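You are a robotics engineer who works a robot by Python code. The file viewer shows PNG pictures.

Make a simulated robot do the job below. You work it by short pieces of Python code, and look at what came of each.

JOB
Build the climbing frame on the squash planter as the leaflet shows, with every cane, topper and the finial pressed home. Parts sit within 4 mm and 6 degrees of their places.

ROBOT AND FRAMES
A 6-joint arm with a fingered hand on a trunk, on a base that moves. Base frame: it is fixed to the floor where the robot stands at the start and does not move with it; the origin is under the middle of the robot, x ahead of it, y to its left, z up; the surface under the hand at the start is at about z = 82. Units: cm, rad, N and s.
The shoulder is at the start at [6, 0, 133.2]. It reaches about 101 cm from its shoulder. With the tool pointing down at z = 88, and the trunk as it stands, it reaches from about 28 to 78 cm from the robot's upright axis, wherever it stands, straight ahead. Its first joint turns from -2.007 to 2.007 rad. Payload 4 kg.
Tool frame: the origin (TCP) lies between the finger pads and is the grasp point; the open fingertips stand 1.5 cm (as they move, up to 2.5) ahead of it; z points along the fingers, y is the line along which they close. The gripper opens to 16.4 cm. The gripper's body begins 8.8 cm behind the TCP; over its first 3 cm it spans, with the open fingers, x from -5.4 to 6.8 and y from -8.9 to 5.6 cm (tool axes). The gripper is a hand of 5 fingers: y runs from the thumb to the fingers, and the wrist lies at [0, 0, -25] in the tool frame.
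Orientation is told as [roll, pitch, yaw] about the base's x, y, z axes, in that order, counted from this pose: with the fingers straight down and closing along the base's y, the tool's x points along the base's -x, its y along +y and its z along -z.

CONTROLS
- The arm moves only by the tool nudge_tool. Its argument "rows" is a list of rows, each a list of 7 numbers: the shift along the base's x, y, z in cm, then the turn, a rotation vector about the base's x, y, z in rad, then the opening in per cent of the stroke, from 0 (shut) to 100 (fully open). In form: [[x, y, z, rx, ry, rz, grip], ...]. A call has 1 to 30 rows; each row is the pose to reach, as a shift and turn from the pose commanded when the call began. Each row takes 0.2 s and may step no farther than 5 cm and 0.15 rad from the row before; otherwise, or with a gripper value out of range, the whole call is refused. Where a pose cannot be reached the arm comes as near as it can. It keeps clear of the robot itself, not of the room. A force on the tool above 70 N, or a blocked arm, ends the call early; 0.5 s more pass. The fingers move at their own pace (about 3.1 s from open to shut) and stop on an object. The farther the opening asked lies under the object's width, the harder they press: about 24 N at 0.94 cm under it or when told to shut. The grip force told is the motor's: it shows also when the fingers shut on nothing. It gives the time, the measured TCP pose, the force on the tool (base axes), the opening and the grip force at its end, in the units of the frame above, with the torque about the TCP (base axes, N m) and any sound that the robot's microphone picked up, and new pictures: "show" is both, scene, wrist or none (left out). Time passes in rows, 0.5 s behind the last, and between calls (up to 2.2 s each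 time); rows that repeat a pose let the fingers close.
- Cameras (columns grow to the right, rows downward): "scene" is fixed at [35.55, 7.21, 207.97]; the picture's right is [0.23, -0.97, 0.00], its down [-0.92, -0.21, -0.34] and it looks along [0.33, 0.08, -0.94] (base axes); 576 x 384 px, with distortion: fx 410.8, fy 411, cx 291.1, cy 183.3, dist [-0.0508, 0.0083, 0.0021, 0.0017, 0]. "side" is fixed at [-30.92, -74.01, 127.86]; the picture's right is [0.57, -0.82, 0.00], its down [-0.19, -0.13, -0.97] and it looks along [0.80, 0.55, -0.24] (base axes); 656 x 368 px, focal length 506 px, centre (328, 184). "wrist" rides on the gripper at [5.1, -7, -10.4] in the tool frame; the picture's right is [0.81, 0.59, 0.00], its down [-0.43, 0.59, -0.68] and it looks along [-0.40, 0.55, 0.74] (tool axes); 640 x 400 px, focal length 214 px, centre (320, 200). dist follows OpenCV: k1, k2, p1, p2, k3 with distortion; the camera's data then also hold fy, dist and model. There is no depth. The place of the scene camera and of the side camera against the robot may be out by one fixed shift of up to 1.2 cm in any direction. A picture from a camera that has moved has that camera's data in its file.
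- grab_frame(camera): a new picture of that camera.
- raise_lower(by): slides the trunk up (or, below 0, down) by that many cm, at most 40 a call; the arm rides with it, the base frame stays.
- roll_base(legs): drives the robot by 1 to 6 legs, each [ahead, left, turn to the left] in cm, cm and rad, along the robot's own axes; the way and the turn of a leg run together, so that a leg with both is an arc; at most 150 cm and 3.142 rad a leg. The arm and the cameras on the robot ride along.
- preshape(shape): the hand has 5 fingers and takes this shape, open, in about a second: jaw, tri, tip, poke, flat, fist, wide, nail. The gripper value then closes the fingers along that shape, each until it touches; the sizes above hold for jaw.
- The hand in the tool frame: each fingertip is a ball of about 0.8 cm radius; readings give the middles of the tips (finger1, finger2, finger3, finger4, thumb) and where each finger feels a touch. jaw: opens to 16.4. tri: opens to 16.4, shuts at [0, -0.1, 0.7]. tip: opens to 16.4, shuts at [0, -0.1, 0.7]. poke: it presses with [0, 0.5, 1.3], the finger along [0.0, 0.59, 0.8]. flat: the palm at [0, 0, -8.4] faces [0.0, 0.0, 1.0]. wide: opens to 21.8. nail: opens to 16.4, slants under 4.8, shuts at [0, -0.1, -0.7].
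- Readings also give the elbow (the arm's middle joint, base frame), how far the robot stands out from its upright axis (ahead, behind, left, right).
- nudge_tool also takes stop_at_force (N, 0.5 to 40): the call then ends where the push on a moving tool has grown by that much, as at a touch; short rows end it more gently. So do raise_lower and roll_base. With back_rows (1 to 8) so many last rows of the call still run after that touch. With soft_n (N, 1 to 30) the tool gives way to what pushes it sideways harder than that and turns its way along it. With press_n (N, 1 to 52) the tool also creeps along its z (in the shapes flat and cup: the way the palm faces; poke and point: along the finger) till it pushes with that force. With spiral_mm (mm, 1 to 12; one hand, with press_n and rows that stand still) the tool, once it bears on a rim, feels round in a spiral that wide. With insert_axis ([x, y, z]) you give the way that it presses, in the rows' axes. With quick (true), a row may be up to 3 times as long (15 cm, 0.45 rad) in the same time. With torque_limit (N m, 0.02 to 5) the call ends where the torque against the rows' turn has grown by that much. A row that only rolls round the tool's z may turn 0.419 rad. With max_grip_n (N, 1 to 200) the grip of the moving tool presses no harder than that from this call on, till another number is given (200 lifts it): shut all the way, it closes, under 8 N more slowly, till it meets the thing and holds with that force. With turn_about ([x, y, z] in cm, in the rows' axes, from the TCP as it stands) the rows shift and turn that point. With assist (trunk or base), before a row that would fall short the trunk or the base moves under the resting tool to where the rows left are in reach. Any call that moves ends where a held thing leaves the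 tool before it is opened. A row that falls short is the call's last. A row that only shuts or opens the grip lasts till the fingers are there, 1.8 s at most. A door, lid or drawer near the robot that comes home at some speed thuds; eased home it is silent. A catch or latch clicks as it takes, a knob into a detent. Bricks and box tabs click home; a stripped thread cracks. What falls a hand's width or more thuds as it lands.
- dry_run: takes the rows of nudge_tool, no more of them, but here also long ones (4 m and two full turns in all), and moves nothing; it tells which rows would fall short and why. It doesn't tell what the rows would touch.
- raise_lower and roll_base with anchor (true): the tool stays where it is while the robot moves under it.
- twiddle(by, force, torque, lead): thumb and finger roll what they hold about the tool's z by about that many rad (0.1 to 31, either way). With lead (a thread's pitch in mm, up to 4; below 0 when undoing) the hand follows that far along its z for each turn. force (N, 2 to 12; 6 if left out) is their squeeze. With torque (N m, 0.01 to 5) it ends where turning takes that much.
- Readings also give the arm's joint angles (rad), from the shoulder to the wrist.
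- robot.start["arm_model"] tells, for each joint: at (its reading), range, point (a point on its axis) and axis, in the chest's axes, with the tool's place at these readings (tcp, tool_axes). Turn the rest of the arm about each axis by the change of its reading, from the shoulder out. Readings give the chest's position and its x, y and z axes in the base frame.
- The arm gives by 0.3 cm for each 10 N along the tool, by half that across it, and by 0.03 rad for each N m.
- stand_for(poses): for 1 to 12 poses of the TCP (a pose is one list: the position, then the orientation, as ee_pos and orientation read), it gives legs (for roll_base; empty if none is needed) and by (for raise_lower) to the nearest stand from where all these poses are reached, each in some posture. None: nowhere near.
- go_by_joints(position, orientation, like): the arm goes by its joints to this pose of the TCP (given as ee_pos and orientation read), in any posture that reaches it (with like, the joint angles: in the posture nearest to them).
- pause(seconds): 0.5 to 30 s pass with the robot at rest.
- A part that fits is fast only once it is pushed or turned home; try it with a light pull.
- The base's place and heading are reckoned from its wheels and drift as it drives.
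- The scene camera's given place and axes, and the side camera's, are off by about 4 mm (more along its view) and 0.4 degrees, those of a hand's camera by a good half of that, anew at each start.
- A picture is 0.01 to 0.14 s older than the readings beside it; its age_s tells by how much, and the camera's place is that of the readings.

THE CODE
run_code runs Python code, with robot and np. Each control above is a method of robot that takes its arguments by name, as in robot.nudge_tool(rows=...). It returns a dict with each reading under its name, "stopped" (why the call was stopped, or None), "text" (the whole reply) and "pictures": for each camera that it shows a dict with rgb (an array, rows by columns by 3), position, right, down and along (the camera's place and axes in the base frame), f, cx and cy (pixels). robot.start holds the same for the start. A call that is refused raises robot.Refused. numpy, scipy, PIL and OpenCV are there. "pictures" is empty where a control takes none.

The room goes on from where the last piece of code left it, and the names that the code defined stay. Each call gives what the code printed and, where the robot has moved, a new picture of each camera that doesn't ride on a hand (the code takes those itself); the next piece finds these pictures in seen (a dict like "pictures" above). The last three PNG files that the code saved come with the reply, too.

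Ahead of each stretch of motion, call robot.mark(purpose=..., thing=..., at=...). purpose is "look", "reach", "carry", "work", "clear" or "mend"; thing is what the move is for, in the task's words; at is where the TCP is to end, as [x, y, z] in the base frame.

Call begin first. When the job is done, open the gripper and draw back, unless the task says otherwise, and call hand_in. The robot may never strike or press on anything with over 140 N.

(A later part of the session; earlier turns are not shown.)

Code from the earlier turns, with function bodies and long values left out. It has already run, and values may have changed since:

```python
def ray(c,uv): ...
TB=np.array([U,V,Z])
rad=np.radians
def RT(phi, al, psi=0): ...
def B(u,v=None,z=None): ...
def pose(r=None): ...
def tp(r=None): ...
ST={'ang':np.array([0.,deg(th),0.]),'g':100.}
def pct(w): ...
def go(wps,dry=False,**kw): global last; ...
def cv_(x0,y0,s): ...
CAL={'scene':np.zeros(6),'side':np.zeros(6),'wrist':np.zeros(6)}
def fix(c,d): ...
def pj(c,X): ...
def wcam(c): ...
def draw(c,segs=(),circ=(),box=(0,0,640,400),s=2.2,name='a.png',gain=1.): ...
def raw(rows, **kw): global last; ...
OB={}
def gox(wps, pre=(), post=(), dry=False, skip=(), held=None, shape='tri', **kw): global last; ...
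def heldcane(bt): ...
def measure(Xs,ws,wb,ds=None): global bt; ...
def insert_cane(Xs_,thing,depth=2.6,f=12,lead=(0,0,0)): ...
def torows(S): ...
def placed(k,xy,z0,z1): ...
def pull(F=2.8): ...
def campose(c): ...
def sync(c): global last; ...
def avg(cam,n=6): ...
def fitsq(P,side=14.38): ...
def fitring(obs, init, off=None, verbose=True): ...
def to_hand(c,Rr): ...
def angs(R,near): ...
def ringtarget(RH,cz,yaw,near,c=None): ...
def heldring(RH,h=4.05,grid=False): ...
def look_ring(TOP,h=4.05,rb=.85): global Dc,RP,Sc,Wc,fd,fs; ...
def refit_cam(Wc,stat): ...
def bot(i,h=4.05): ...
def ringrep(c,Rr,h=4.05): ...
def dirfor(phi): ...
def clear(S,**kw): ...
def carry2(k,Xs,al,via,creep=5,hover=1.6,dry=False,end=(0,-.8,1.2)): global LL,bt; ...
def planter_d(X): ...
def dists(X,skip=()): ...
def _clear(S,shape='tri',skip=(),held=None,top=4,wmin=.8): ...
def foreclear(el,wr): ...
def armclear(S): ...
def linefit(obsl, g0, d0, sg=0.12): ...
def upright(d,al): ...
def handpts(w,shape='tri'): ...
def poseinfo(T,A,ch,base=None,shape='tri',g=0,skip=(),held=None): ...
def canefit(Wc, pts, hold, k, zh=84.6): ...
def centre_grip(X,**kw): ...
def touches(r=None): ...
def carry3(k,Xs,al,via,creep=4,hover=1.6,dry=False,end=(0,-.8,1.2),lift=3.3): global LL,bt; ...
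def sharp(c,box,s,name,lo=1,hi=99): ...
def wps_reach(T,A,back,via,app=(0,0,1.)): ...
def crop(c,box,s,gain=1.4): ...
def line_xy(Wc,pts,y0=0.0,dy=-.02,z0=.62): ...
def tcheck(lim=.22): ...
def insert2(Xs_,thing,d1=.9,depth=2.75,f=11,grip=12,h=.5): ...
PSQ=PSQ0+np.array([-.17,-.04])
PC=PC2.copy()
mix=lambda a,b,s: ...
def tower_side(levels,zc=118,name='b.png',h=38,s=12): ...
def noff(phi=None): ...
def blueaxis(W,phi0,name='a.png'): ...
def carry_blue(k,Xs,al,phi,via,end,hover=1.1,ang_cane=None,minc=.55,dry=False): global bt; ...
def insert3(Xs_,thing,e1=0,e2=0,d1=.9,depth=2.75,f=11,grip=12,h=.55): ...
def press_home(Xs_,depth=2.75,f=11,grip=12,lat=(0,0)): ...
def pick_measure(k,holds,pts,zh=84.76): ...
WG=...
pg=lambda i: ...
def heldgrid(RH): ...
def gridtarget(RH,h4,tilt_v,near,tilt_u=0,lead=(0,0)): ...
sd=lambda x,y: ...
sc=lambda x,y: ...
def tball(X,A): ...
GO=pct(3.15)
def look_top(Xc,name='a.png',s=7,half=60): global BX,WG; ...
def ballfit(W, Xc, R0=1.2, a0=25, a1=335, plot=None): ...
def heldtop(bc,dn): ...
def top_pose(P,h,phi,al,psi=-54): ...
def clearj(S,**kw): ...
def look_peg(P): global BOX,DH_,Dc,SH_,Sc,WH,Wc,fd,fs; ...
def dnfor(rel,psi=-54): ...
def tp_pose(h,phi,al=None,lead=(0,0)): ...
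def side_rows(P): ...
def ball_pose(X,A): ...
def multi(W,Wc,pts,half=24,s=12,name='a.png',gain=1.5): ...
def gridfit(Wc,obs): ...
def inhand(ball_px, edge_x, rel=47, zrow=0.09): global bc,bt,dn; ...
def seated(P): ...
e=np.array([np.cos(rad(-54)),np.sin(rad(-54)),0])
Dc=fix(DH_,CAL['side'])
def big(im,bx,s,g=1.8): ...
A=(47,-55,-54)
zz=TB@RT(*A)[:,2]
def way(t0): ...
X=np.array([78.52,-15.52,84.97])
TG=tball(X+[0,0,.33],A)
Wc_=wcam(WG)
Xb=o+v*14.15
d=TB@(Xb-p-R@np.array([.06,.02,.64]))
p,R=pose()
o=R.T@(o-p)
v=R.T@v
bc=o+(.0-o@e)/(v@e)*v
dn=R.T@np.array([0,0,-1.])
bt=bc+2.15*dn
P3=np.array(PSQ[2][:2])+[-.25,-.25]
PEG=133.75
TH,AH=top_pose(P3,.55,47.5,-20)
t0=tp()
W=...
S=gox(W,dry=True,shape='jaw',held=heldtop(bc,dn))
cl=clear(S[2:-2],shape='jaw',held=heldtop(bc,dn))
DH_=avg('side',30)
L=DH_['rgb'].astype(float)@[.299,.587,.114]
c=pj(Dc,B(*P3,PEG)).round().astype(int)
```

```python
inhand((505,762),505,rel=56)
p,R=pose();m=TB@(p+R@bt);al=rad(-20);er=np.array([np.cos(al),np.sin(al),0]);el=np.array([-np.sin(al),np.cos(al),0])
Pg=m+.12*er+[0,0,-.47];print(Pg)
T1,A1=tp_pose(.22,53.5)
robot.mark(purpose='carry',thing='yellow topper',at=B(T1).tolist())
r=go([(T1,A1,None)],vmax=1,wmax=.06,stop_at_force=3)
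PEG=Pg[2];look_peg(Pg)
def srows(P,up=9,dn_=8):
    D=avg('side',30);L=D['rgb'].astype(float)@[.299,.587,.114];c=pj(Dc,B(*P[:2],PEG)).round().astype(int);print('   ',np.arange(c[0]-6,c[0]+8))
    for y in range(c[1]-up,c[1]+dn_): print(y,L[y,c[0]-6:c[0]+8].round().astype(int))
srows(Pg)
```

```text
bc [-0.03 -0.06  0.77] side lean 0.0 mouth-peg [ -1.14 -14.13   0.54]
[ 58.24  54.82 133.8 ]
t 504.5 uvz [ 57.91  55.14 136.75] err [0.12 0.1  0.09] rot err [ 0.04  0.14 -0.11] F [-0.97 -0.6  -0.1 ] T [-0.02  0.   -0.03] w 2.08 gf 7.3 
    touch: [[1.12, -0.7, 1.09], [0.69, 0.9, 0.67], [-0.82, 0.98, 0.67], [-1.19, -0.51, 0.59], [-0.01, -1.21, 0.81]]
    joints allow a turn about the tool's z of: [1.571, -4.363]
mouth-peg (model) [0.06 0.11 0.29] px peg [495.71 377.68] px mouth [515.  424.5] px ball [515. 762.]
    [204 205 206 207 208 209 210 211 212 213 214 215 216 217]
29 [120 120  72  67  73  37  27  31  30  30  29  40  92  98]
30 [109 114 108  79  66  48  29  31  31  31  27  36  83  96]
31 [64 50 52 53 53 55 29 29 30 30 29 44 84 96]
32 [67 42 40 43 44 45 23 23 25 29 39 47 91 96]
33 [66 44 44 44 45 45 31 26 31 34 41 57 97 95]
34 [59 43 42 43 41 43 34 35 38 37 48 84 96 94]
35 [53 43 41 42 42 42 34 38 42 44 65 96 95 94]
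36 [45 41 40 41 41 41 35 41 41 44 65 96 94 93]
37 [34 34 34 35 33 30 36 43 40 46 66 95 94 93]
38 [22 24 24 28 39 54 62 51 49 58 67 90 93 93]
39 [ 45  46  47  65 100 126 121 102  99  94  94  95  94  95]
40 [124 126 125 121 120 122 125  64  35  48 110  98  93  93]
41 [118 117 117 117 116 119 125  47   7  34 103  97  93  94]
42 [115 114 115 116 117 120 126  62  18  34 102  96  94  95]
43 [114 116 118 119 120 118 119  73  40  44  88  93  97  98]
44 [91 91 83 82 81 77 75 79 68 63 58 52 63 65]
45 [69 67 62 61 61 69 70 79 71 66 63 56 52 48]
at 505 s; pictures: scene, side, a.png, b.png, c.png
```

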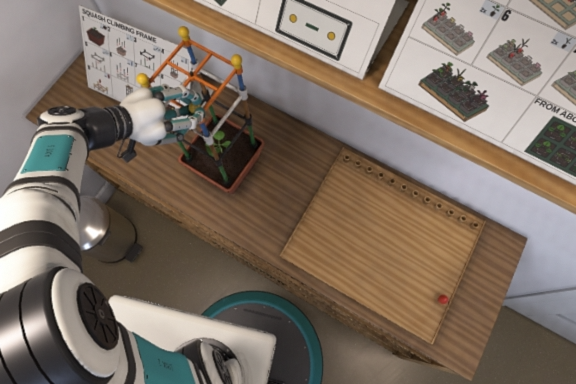

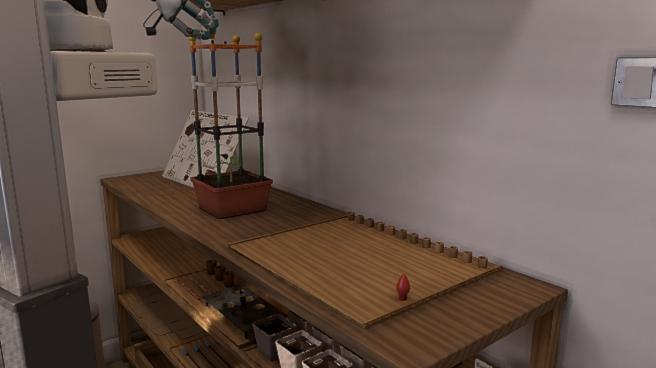

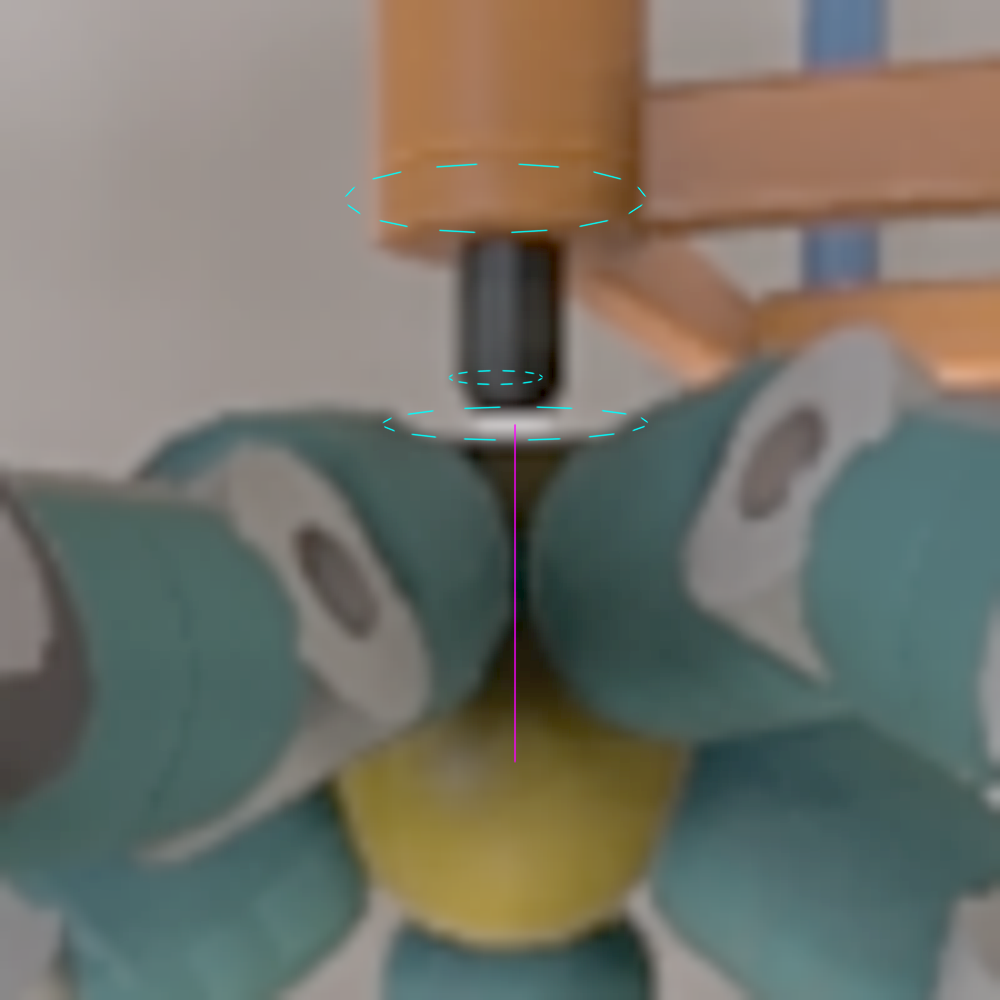

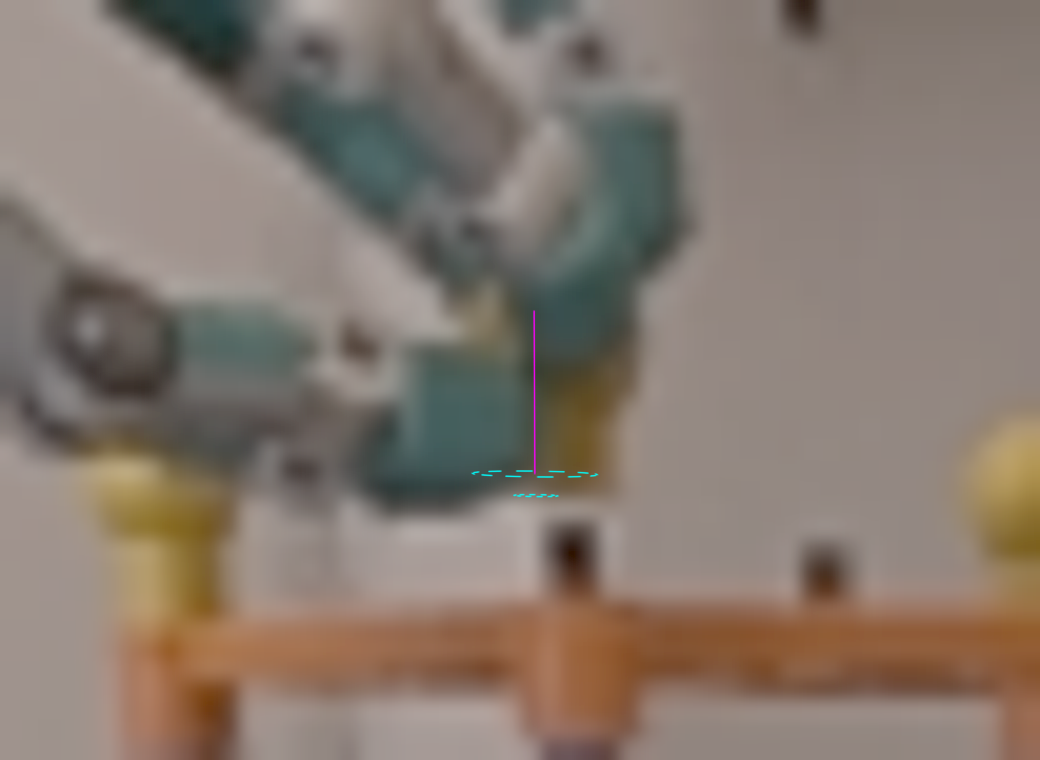

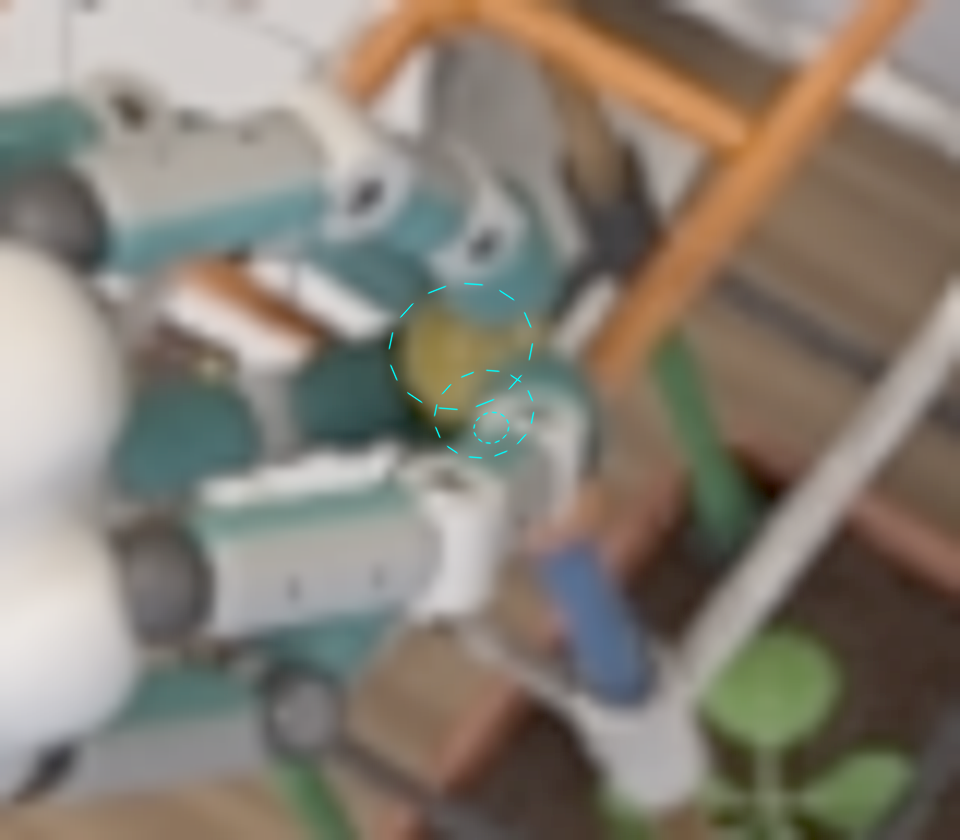

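```python
t0=tp();d=.21*er-.02*el
robot.mark(purpose='carry',thing='yellow topper',at=B(t0+d+[0,0,-.75]).tolist())
r=raw([[d[0]*.8,d[1]*.8,-.03,0],[d[0],d[1],-.12,0],[d[0],d[1],-.33,0],[d[0],d[1],-.55,0],[d[0],d[1],-.75,0]],stop_at_force=3.5)
print(tp()-t0)
look_peg(Pg);srows(Pg)
```

```text
t 505.9 uvz [ 57.96  55.04 136.07]  rot err [ 0.04  0.14 -0.11] F [0.38 0.12 1.  ] T [-0.01  0.01  0.02] w 2.09 gf 6.9 
    touch: [[1.13, -0.64, 1.17], [0.73, 0.89, 0.54], [-0.82, 0.94, 0.76], [-1.25, -0.5, 0.63], [0.07, -1.03, 0.77]]
    joints allow a turn about the tool's z of: [1.396, -4.363]
[ 0.11 -0.11 -0.67]
mouth-peg (model) [ 0.2   0.01 -0.4 ] px peg [503.1  435.64] px mouth [515.  374.5] px ball [515. 712.]
    [204 205 206 207 208 209 210 211 212 213 214 215 216 217]
29 [113  63  41  39  45  59  59  56  49  49  46  40  43  39]
30 [122 113  72  34  40  42  52  51  49  40  34  36  45  81]
31 [122 125 106  53  49  28  30  31  31  31  32  34  45  91]
32 [113 127 130  93  43  11  27  31  31  32  33  32  46  98]
33 [72 70 74 89 44 17 17 30 32 32 33 33 51 91]
34 [72 53 37 42 39 42 31 22 28 32 41 39 55 91]
35 [76 61 43 39 40 41 38 26 24 29 44 46 63 96]
36 [56 56 41 40 39 38 38 32 29 35 45 52 85 96]
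37 [33 49 41 39 39 39 37 34 33 42 56 73 99 96]
38 [35 42 39 39 39 39 35 34 35 41 55 73 97 95]
39 [35 36 35 35 36 34 27 33 36 41 55 73 97 94]
40 [22 26 26 25 25 33 41 46 41 42 55 69 96 94]
41 [ 24  33  39  39  50  84 105  47  18  21  57  75  94  94]
42 [ 82  99 114 116 126 126 126  61  15  27  88  97  96  95]
43 [117 121 120 121 123 123 119  71  39  40  86  94  96  97]
44 [92 92 83 82 81 75 78 77 67 60 60 57 63 65]
45 [68 66 59 59 60 62 73 81 73 68 65 60 51 48]
at 506 s; pictures: scene, side, a.png, b.png, c.png
```

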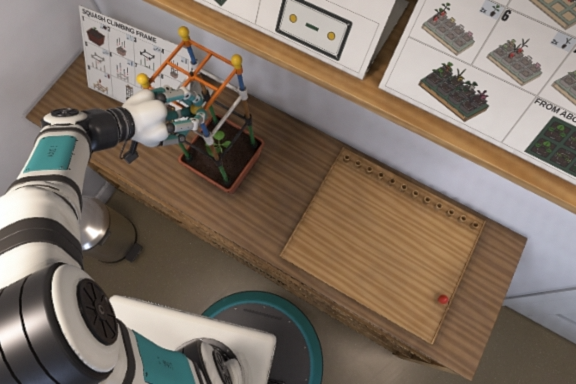

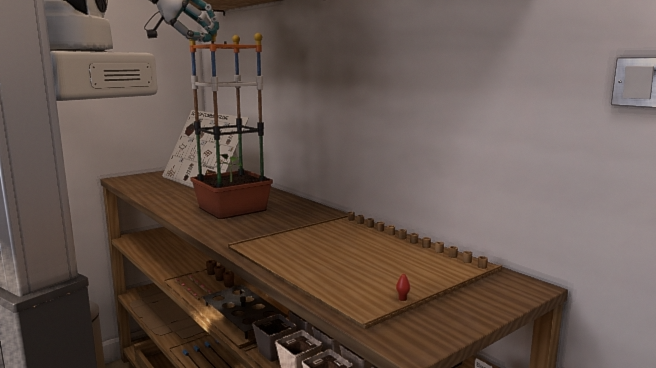

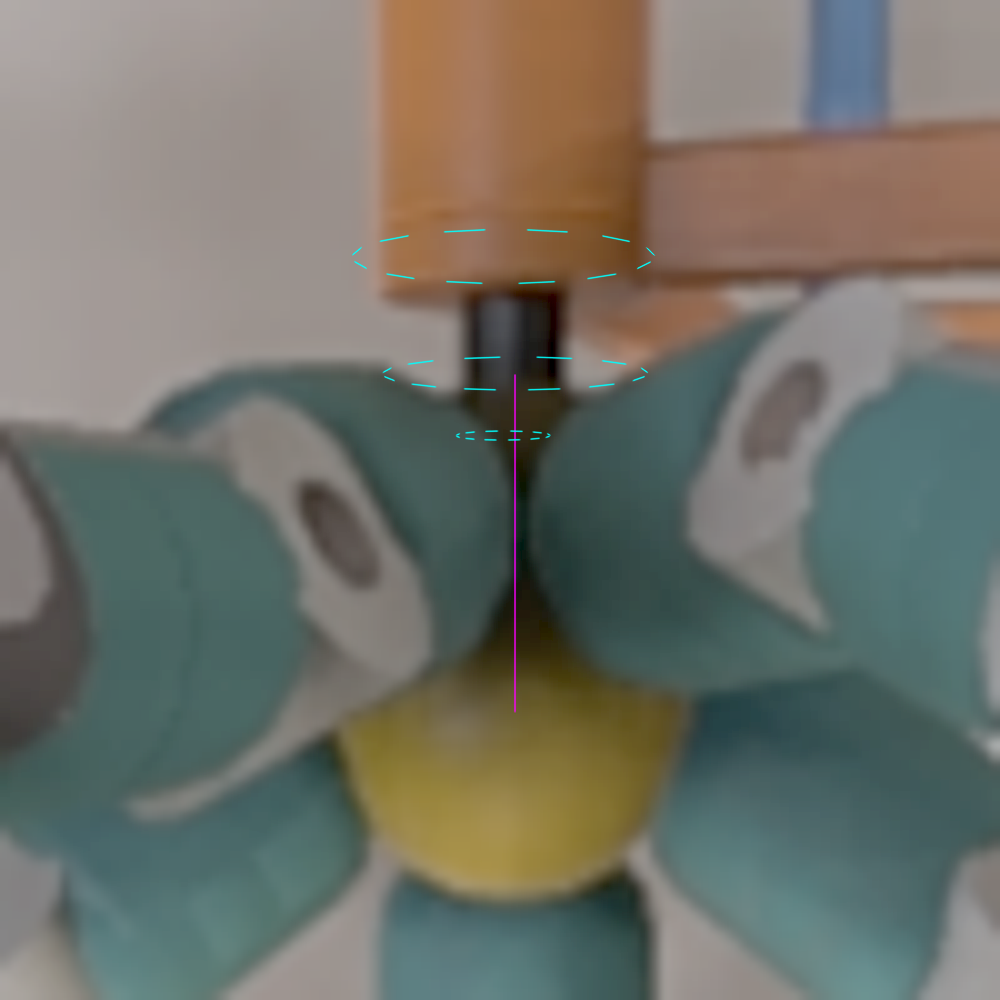

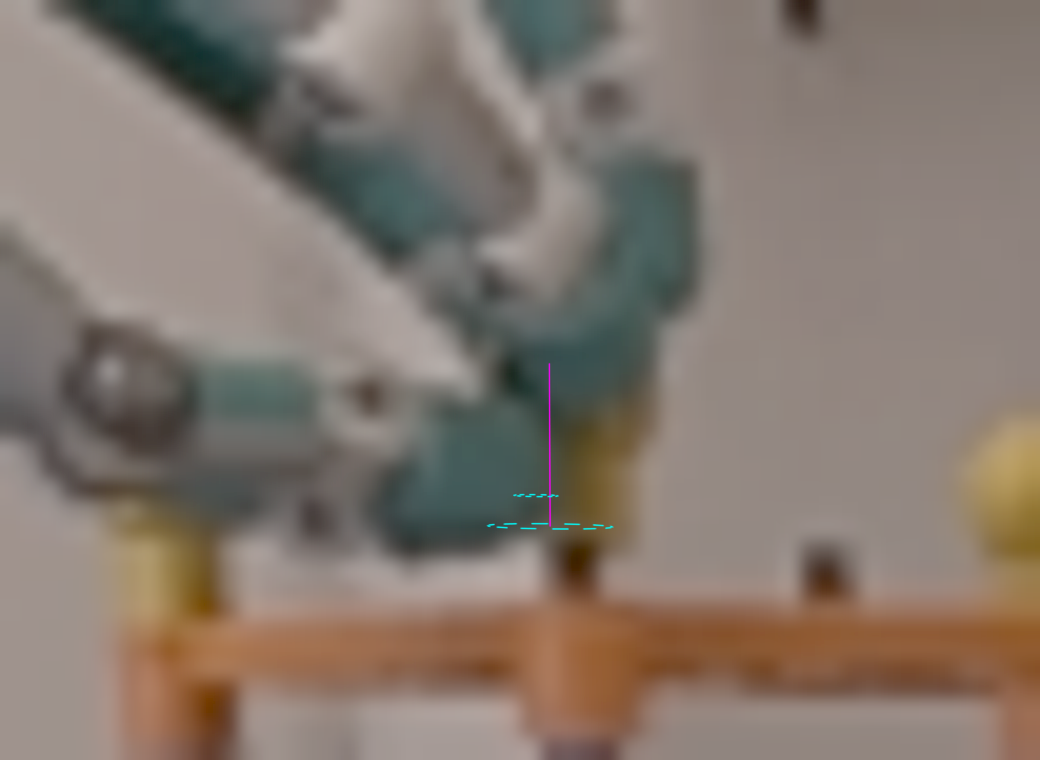

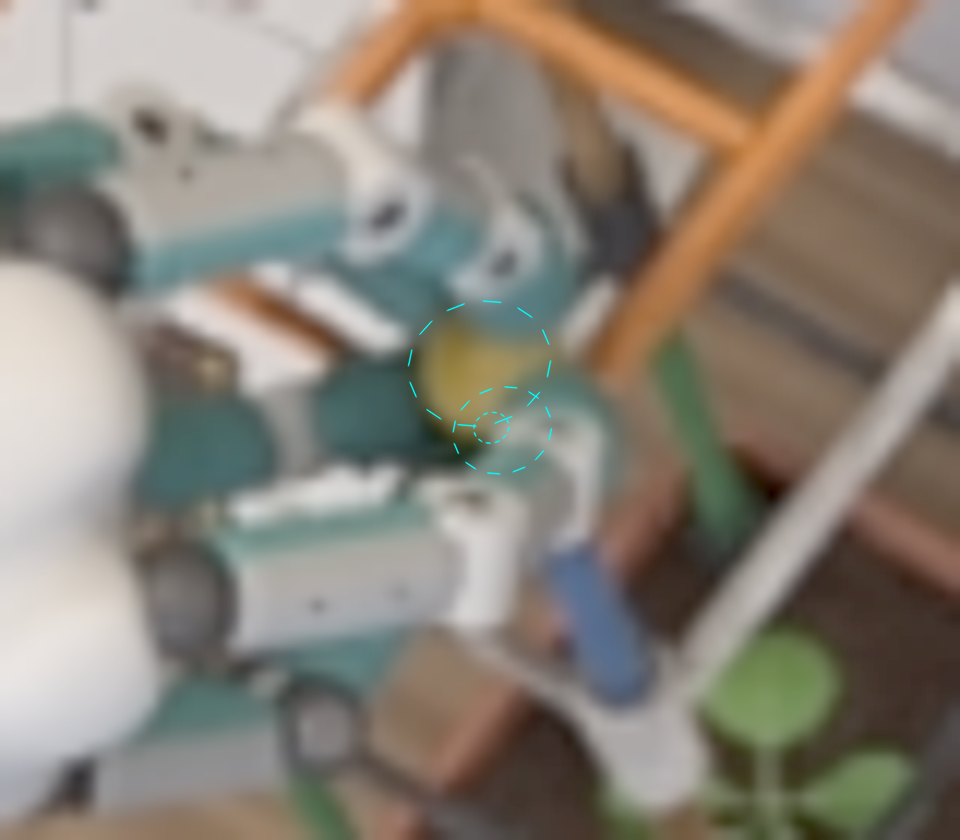

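```python
p,R=pose();Xb=tp()+TB@RT(*ST['ang'])@bc;t0=tp();print(Xb)
W=[(ball_pose(Xb+[0,0,dz],(ph,-20,-54)),(ph,-20,-54),None) for dz,ph in((-.35,51),(-.7,49),(-1.08,48.7))]
robot.mark(purpose='work',thing='yellow topper',at=B(W[1][0]).tolist())
r=go(W,vmax=.45,wmax=.03,blend=.05,stop_at_force=11)
print(tp()-t0)
look_peg(Pg);srows(Pg)
```

```text
[ 58.54  54.8  135.56]
t 507.2 uvz [ 58.05  55.01 135.29] err [ 0.02 -0.04  0.28] rot err [-0.1  -0.6  -0.03] F [ 0.15 -0.16  9.8 ] T [-0.02 -0.11 -0.03] w 2.21 gf 6.9 
    touch: [[1.12, -0.79, 1.19], [0.55, 0.96, 0.62], [-0.93, 0.99, 0.76], [-1.29, -0.46, 0.58], [-0.12, -1.02, 0.68]]
    joints allow a turn about the tool's z of: [1.571, -4.363]
[ 0.06 -0.05 -0.75]
mouth-peg (model) [ 0.04  0.09 -1.19] px peg [501.8  499.96] px mouth [515.  314.5] px ball [515. 652.]
    [204 205 206 207 208 209 210 211 212 213 214 215 216 217]
29 [ 54  62  91  66  56  76 108 104  86  71  50  44  40  45]
30 [106  83  85  47  49  35  63  86  76  43  42  49  41  42]
31 [119  97  74  28  34  49  51  58  49  36  45  43  41  29]
32 [119 120 106  44  23  40  40  50  45  41  37  34  37  32]
33 [119 122 125  87  36  39  28  31  34  33  32  32  36  59]
34 [108 123 126 119  50  38  27  24  27  28  31  30  32  58]
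35 [ 75  60  76 121  75  40  22  23  26  28  32  28  38  81]
36 [75 57 38 52 40 35 20 20 25 28 32 30 42 84]
37 [76 62 39 38 36 37 35 18 19 27 28 38 52 90]
38 [46 55 39 38 39 36 35 23 16 23 31 42 65 95]
39 [29 48 40 38 38 36 33 29 28 28 35 51 89 95]
40 [30 41 39 38 38 37 31 32 32 37 42 59 95 93]
41 [30 35 35 36 36 35 31 59 39 38 46 66 93 92]
42 [22 28 28 27 25 28 37 87 49 42 51 68 93 93]
43 [33 30 27 27 32 55 55 60 41 42 54 71 95 95]
44 [94 81 71 75 73 71 73 77 61 57 54 53 72 71]
45 [73 68 62 63 61 70 69 70 61 59 56 56 55 51]
at 507 s; pictures: scene, side, a.png, b.png, c.png
```

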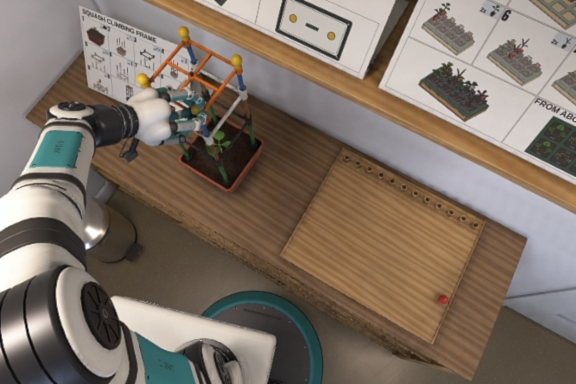

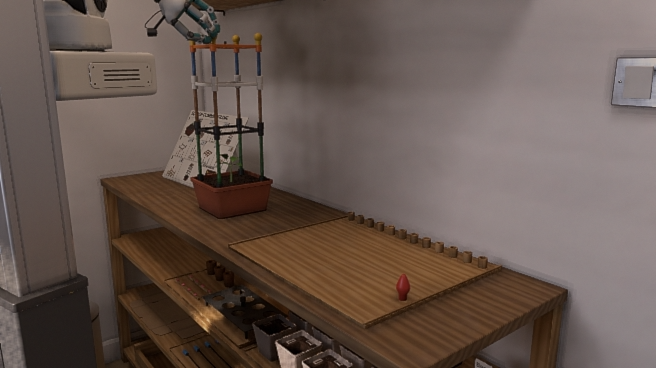

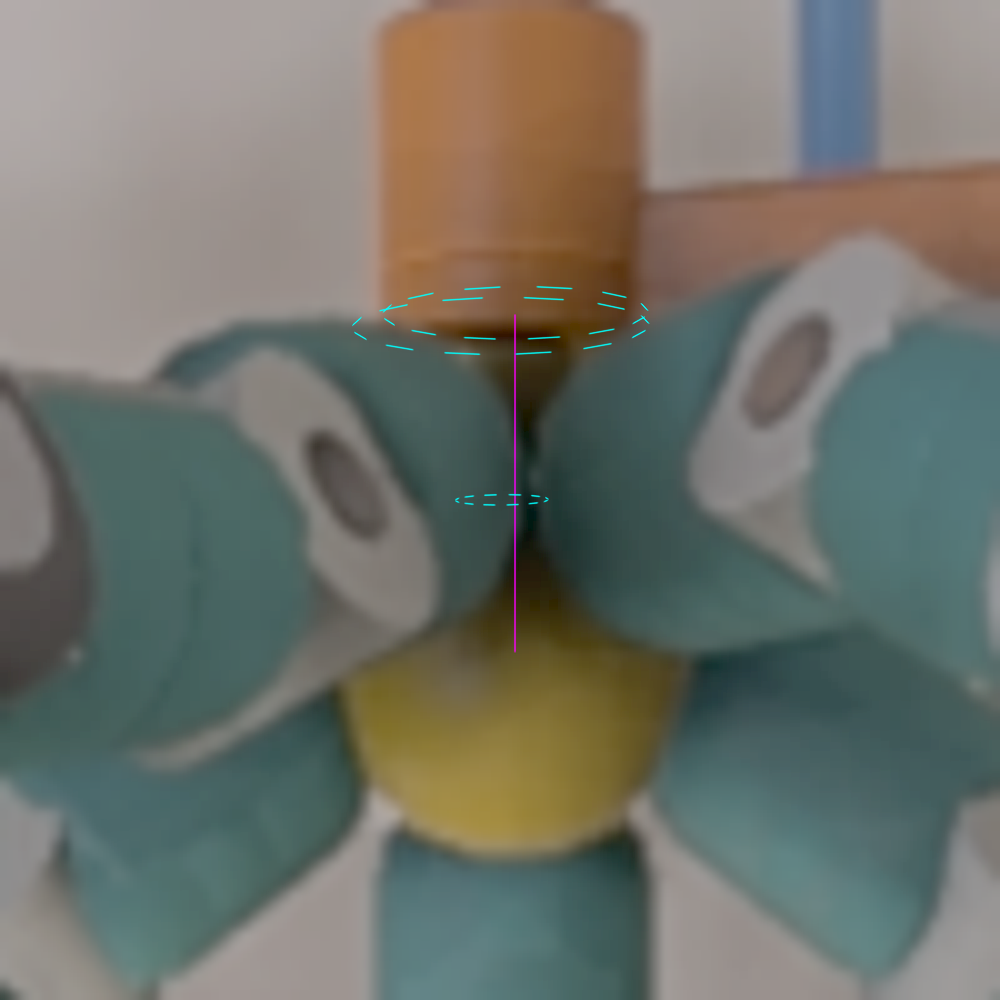

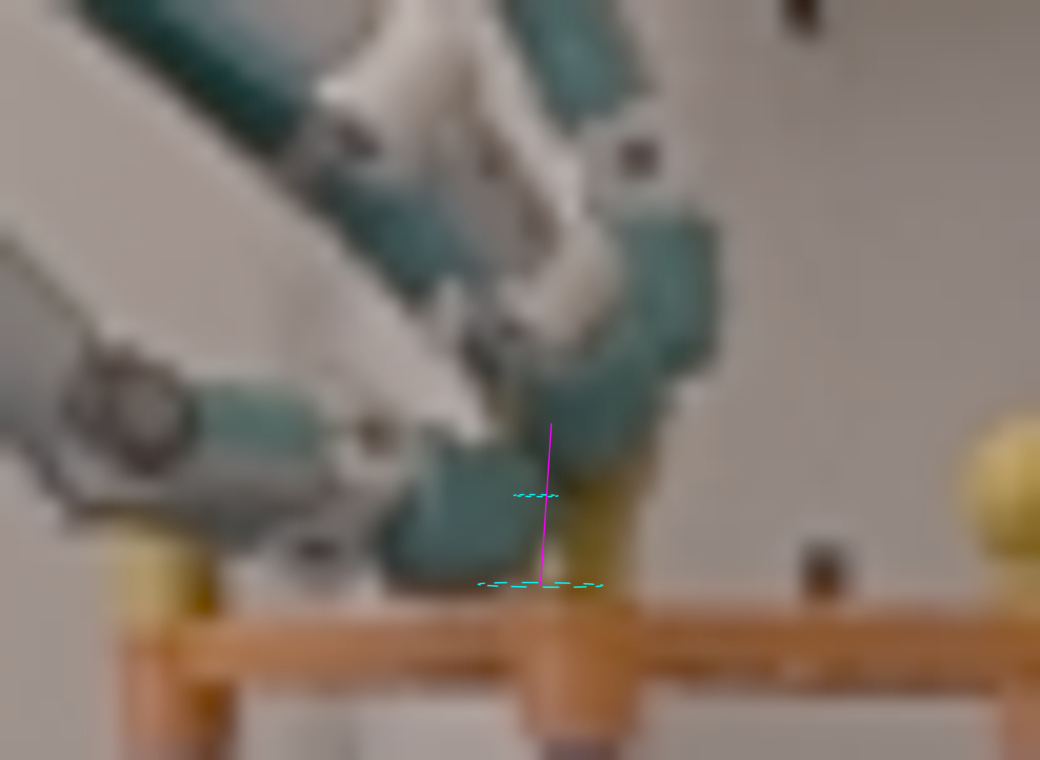

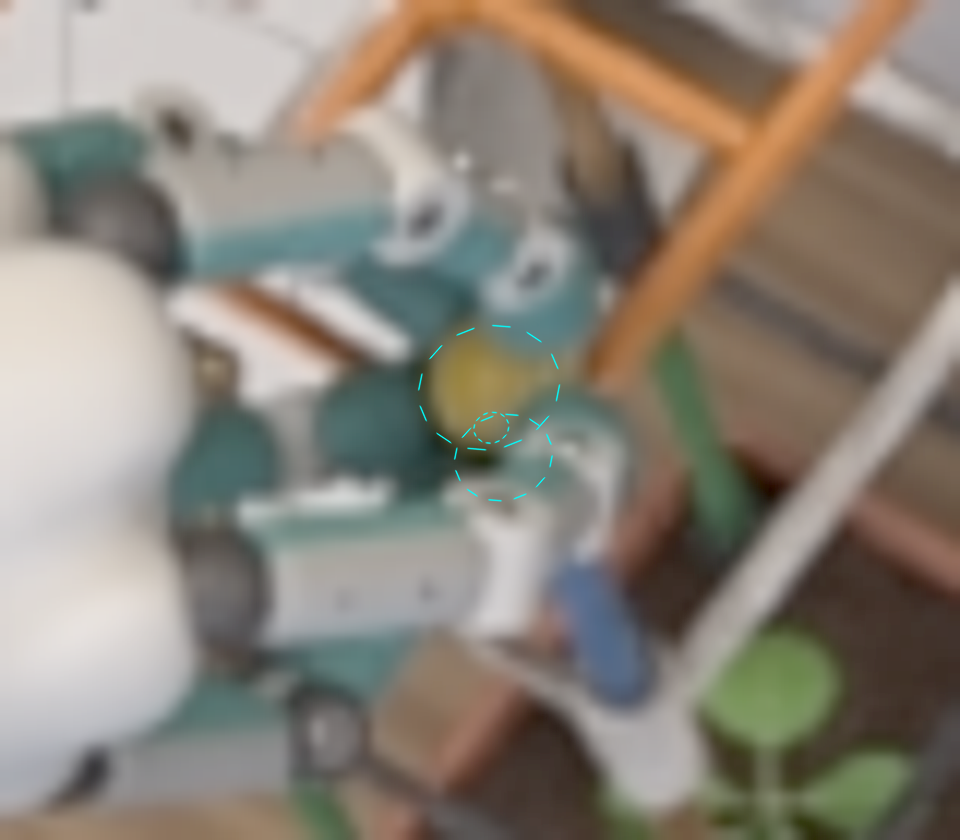

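```python
t0=tp()
robot.mark(purpose='work',thing='yellow topper',at=B(t0+[0,0,-.1]).tolist())
r=raw([[0,0,-.12,0],[0,0,-.25,0]],stop_at_force=7,max_grip_n=10)
print(tp()-t0)
look_peg(Pg)
```

```text
t 508.0 uvz [ 57.97  54.96 135.21]  rot err [-0.19 -0.79  0.07] F [-0.76  0.09 13.1 ] T [-0.05 -0.22 -0.01] w 2.11 gf 10.2 
    touch: [[1.06, -0.69, 1.17], [0.6, 1.02, 0.63], [-0.94, 1.16, 0.71], [-1.19, -0.4, 0.48], [-0.1, -1.0, 0.59]]
    joints allow a turn about the tool's z of: [1.571, -4.363]
    heard: snap
[-0.04 -0.08 -0.08]
mouth-peg (model) [ 0.05  0.04 -1.28] px peg [497.87 504.01] px mouth [505.  304.5] px ball [505. 642.]
at 508 s; pictures: scene, side, a.png, b.png, c.png
```

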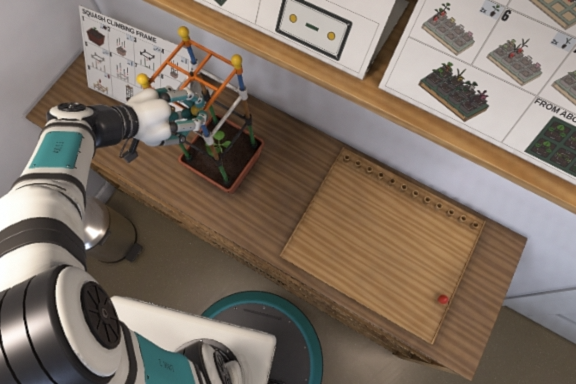

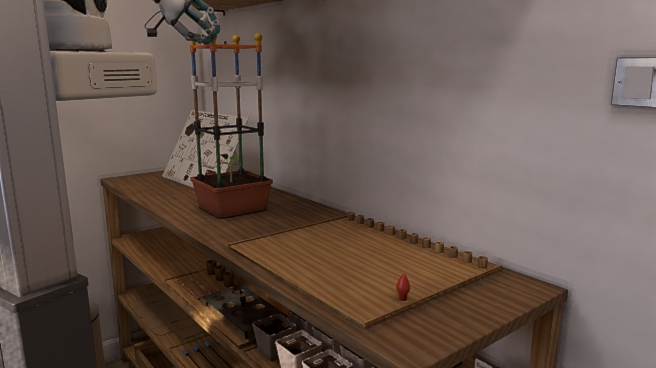

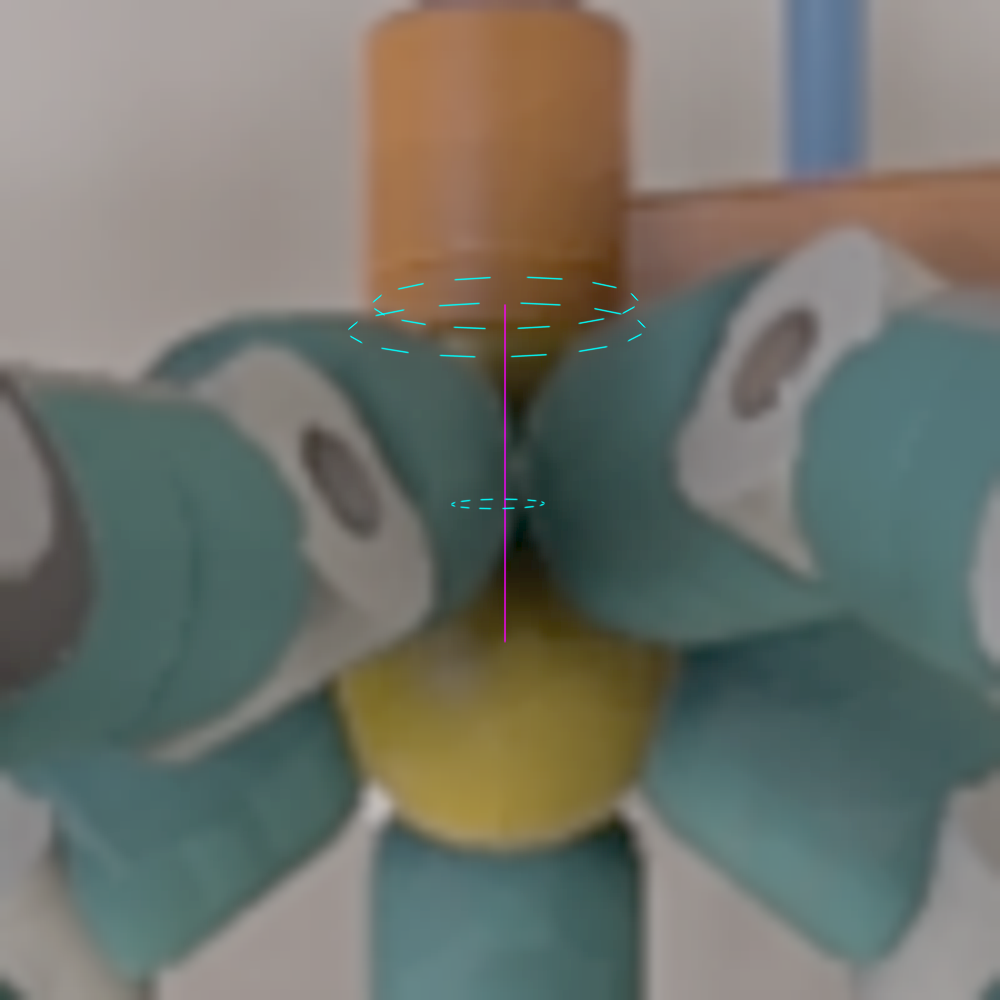

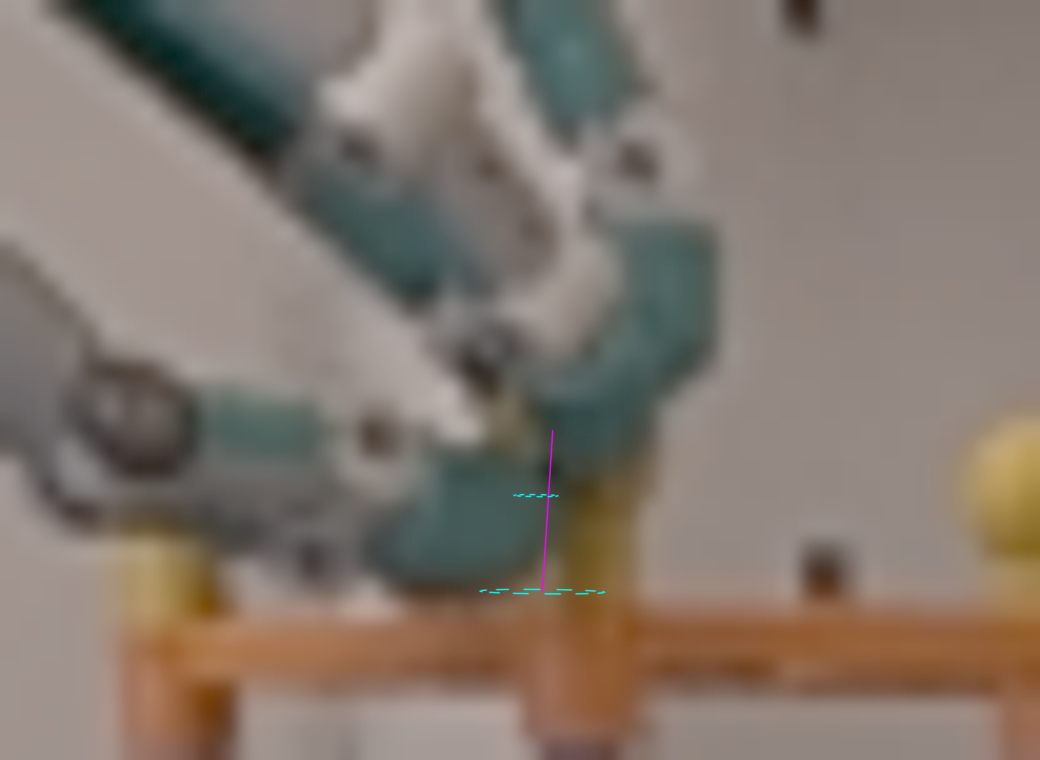

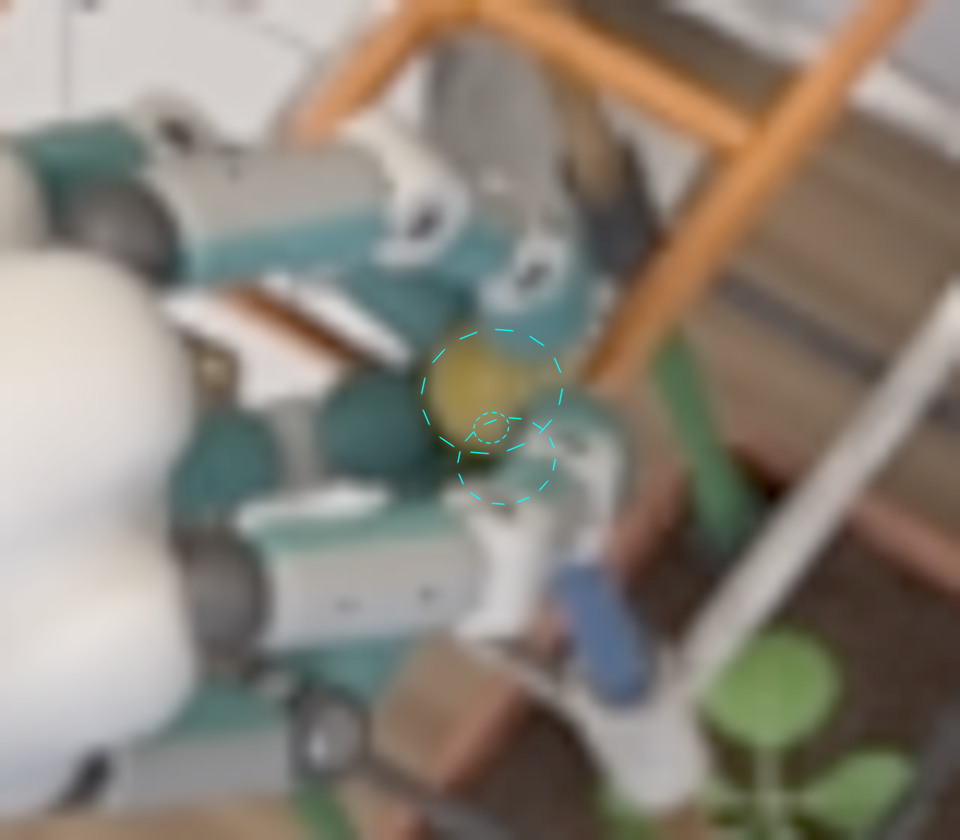

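```python
p,R=pose();S3=TB@(p+R@bc);print(S3);OB['y3']=seated((58.45,54.72))
print(OB['red'])
D=avg('side',20);Dc=fix(D,CAL['side']);XF=np.array([60.66,-17.28,85.2]);c=pj(Dc,B(XF)).round().astype(int);print(c)
bx=(c[0]-16,c[1]-18,c[0]+16,c[1]+18)
draw(Dc,circ=[(B(*XF[:2],z),r_) for z,r_ in((82.6,.85),(84,.85),(85.2,1.35),(87.6,.1))],box=bx,s=26,name='a.png',gain=1.8)
PCe=np.array(PC[:2])+[-.22,-.27];print(PCe)
for ph in(22,26,30,34,40):
  for al in(-20,-5):
    A_=(ph,al,-54);T=np.r_[PCe,132.65+2.6+1.7]-.7*(TB@RT(*A_)[:,2])
    print(ph,al,poseinfo(T,A_,140,shape='jaw',g=pct(2.6)))
    print('      seated, open',poseinfo(T-[0,0,1.5],A_,140,shape='jaw',g=pct(3.7))[4])
for ph in (26,30):
  A_=(ph,-50,-54);print(poseinfo(XF-.7*(TB@RT(*A_)[:,2]),A_,140,shape='jaw',g=pct(3.7),skip=('red',)))
```

```text
[ 58.52  54.76 134.67]
[(array([ 60.64, -17.29,  83.69]), array([ 60.64, -17.29,  86.39]), 1.3)]
[403 286]
[65.95 61.57]
22 -20 (array([-0.46,  0.39,  0.  ,  1.54, -0.39,  1.07,  0.64]), np.float64(0.0), np.float64(0.35), np.float64(7.49), [('shelf', (0.87, 3, 0.0)), ('o', (2.42, 1, 0.0)), ('y4', (3.76, 1, 0.0))])
      seated, open [('shelf', (1.25, 6, 0.0)), ('o', (1.53, 5, 0.0)), ('y4', (2.35, 1, 0.0))]
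22 -5 (array([-0.43,  0.33,  0.  ,  1.62, -0.34,  0.95,  0.35]), np.float64(0.0), np.float64(0.46), np.float64(8.04), [('shelf', (0.82, 3, 0.0)), ('o', (2.47, 1, 0.0)), ('y4', (4.08, 1, 0.0))])
      seated, open [('shelf', (1.4, 6, 0.0)), ('o', (1.61, 1, 0.0)), ('y4', (2.77, 1, 0.0))]
26 -20 (array([-0.49,  0.37,  0.  ,  1.58, -0.48,  1.04,  0.72]), np.float64(0.0), np.float64(0.38), np.float64(9.03), [('shelf', (1.29, 3, 0.0)), ('o', (2.31, 1, 0.0)), ('y4', (3.33, 1, 0.0))])
      seated, open [('o', (1.41, 5, 0.0)), ('shelf', (1.86, 6, 0.0)), ('y4', (1.93, 1, 0.0))]
26 -5 (array([-0.46,  0.31,  0.  ,  1.67, -0.43,  0.9 ,  0.44]), np.float64(0.0), np.float64(0.52), np.float64(9.67), [('shelf', (1.26, 3, 0.0)), ('o', (2.36, 1, 0.0)), ('y4', (3.72, 1, 0.0))])
      seated, open [('o', (1.49, 1, 0.0)), ('shelf', (2.08, 6, 0.0)), ('y4', (2.44, 1, 0.0))]
30 -20 (array([-0.51,  0.36,  0.  ,  1.61, -0.57,  1.01,  0.8 ]), np.float64(0.0), np.float64(0.4), np.float64(10.52), [('shelf', (1.71, 3, 0.0)), ('o', (2.19, 1, 0.0)), ('y4', (2.92, 1, 0.0))])
      seated, open [('o', (1.3, 5, 0.0)), ('y4', (1.53, 1, 0.0)), ('shelf', (2.54, 6, 0.0))]
30 -5 (array([-0.48,  0.29,  0.  ,  1.72, -0.53,  0.85,  0.53]), np.float64(0.0), np.float64(0.57), np.float64(11.25), [('shelf', (1.68, 3, 0.0)), ('o', (2.24, 1, 0.0)), ('y4', (3.38, 1, 0.0))])
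      seated, open [('o', (1.38, 1, 0.0)), ('y4', (2.14, 1, 0.0)), ('y3', (2.5, 5, 0.0))]
34 -20 (array([-0.54,  0.36,  0.  ,  1.65, -0.66,  1.  ,  0.88]), np.float64(0.0), np.float64(0.42), np.float64(11.95), [('o', (2.08, 1, 0.0)), ('shelf', (2.1, 3, 0.0)), ('y4', (2.52, 1, 0.0))])
      seated, open [('y4', (1.17, 1, 0.0)), ('o', (1.2, 5, 0.0)), ('shelf', (3.02, 3, 0.0))]
34 -5 (array([-0.5 ,  0.27,  0.  ,  1.77, -0.64,  0.81,  0.64]), np.float64(0.0), np.float64(0.59), np.float64(12.76), [('shelf', (2.07, 3, 0.0)), ('o', (2.13, 1, 0.0)), ('y4', (3.05, 1, 0.0))])
      seated, open [('o', (1.27, 1, 0.0)), ('y4', (1.88, 1, 0.0)), ('y3', (2.28, 5, 0.0))]
40 -20 (array([-0.58,  0.35,  0.  ,  1.7 , -0.81,  0.99,  1.02]), np.float64(0.0), np.float64(0.43), np.float64(13.97), [('o', (1.91, 1, 0.0)), ('y4', (1.97, 1, 0.0)), ('shelf', (2.55, 3, 0.0))])
      seated, open [('y4', (0.75, 1, 0.0)), ('o', (1.07, 5, 0.0)), ('shelf', (3.5, 3, 0.0))]
40 -5 (array([-0.54,  0.25,  0.  ,  1.83, -0.82,  0.77,  0.81]), np.float64(0.0), np.float64(0.57), np.float64(14.9), [('o', (1.96, 1, 0.0)), ('shelf', (2.53, 3, 0.0)), ('y4', (2.6, 1, 0.0))])
      seated, open [('o', (1.11, 1, 0.0)), ('y4', (1.59, 1, 0.0)), ('y3', (2.03, 5, 0.0))]
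(array([ 1.05,  1.31,  0.  ,  1.52, -2.76,  0.15,  2.25]), np.float64(0.0), np.float64(0.1), np.float64(19.33), [('board', (0.96, 1, 0.0)), ('wall', (26.86, 2, 0.0)), ('shelf', (37.21, 6, 0.0))])
(array([ 1.04,  1.31,  0.  ,  1.56, -2.89,  0.26,  2.38]), np.float64(0.0), np.float64(-0.03), np.float64(19.37), [('board', (0.82, 1, 0.0)), ('wall', (27.09, 2, 0.0)), ('shelf', (38.45, 6, 0.0))])
at 508 s; pictures: a.png
```

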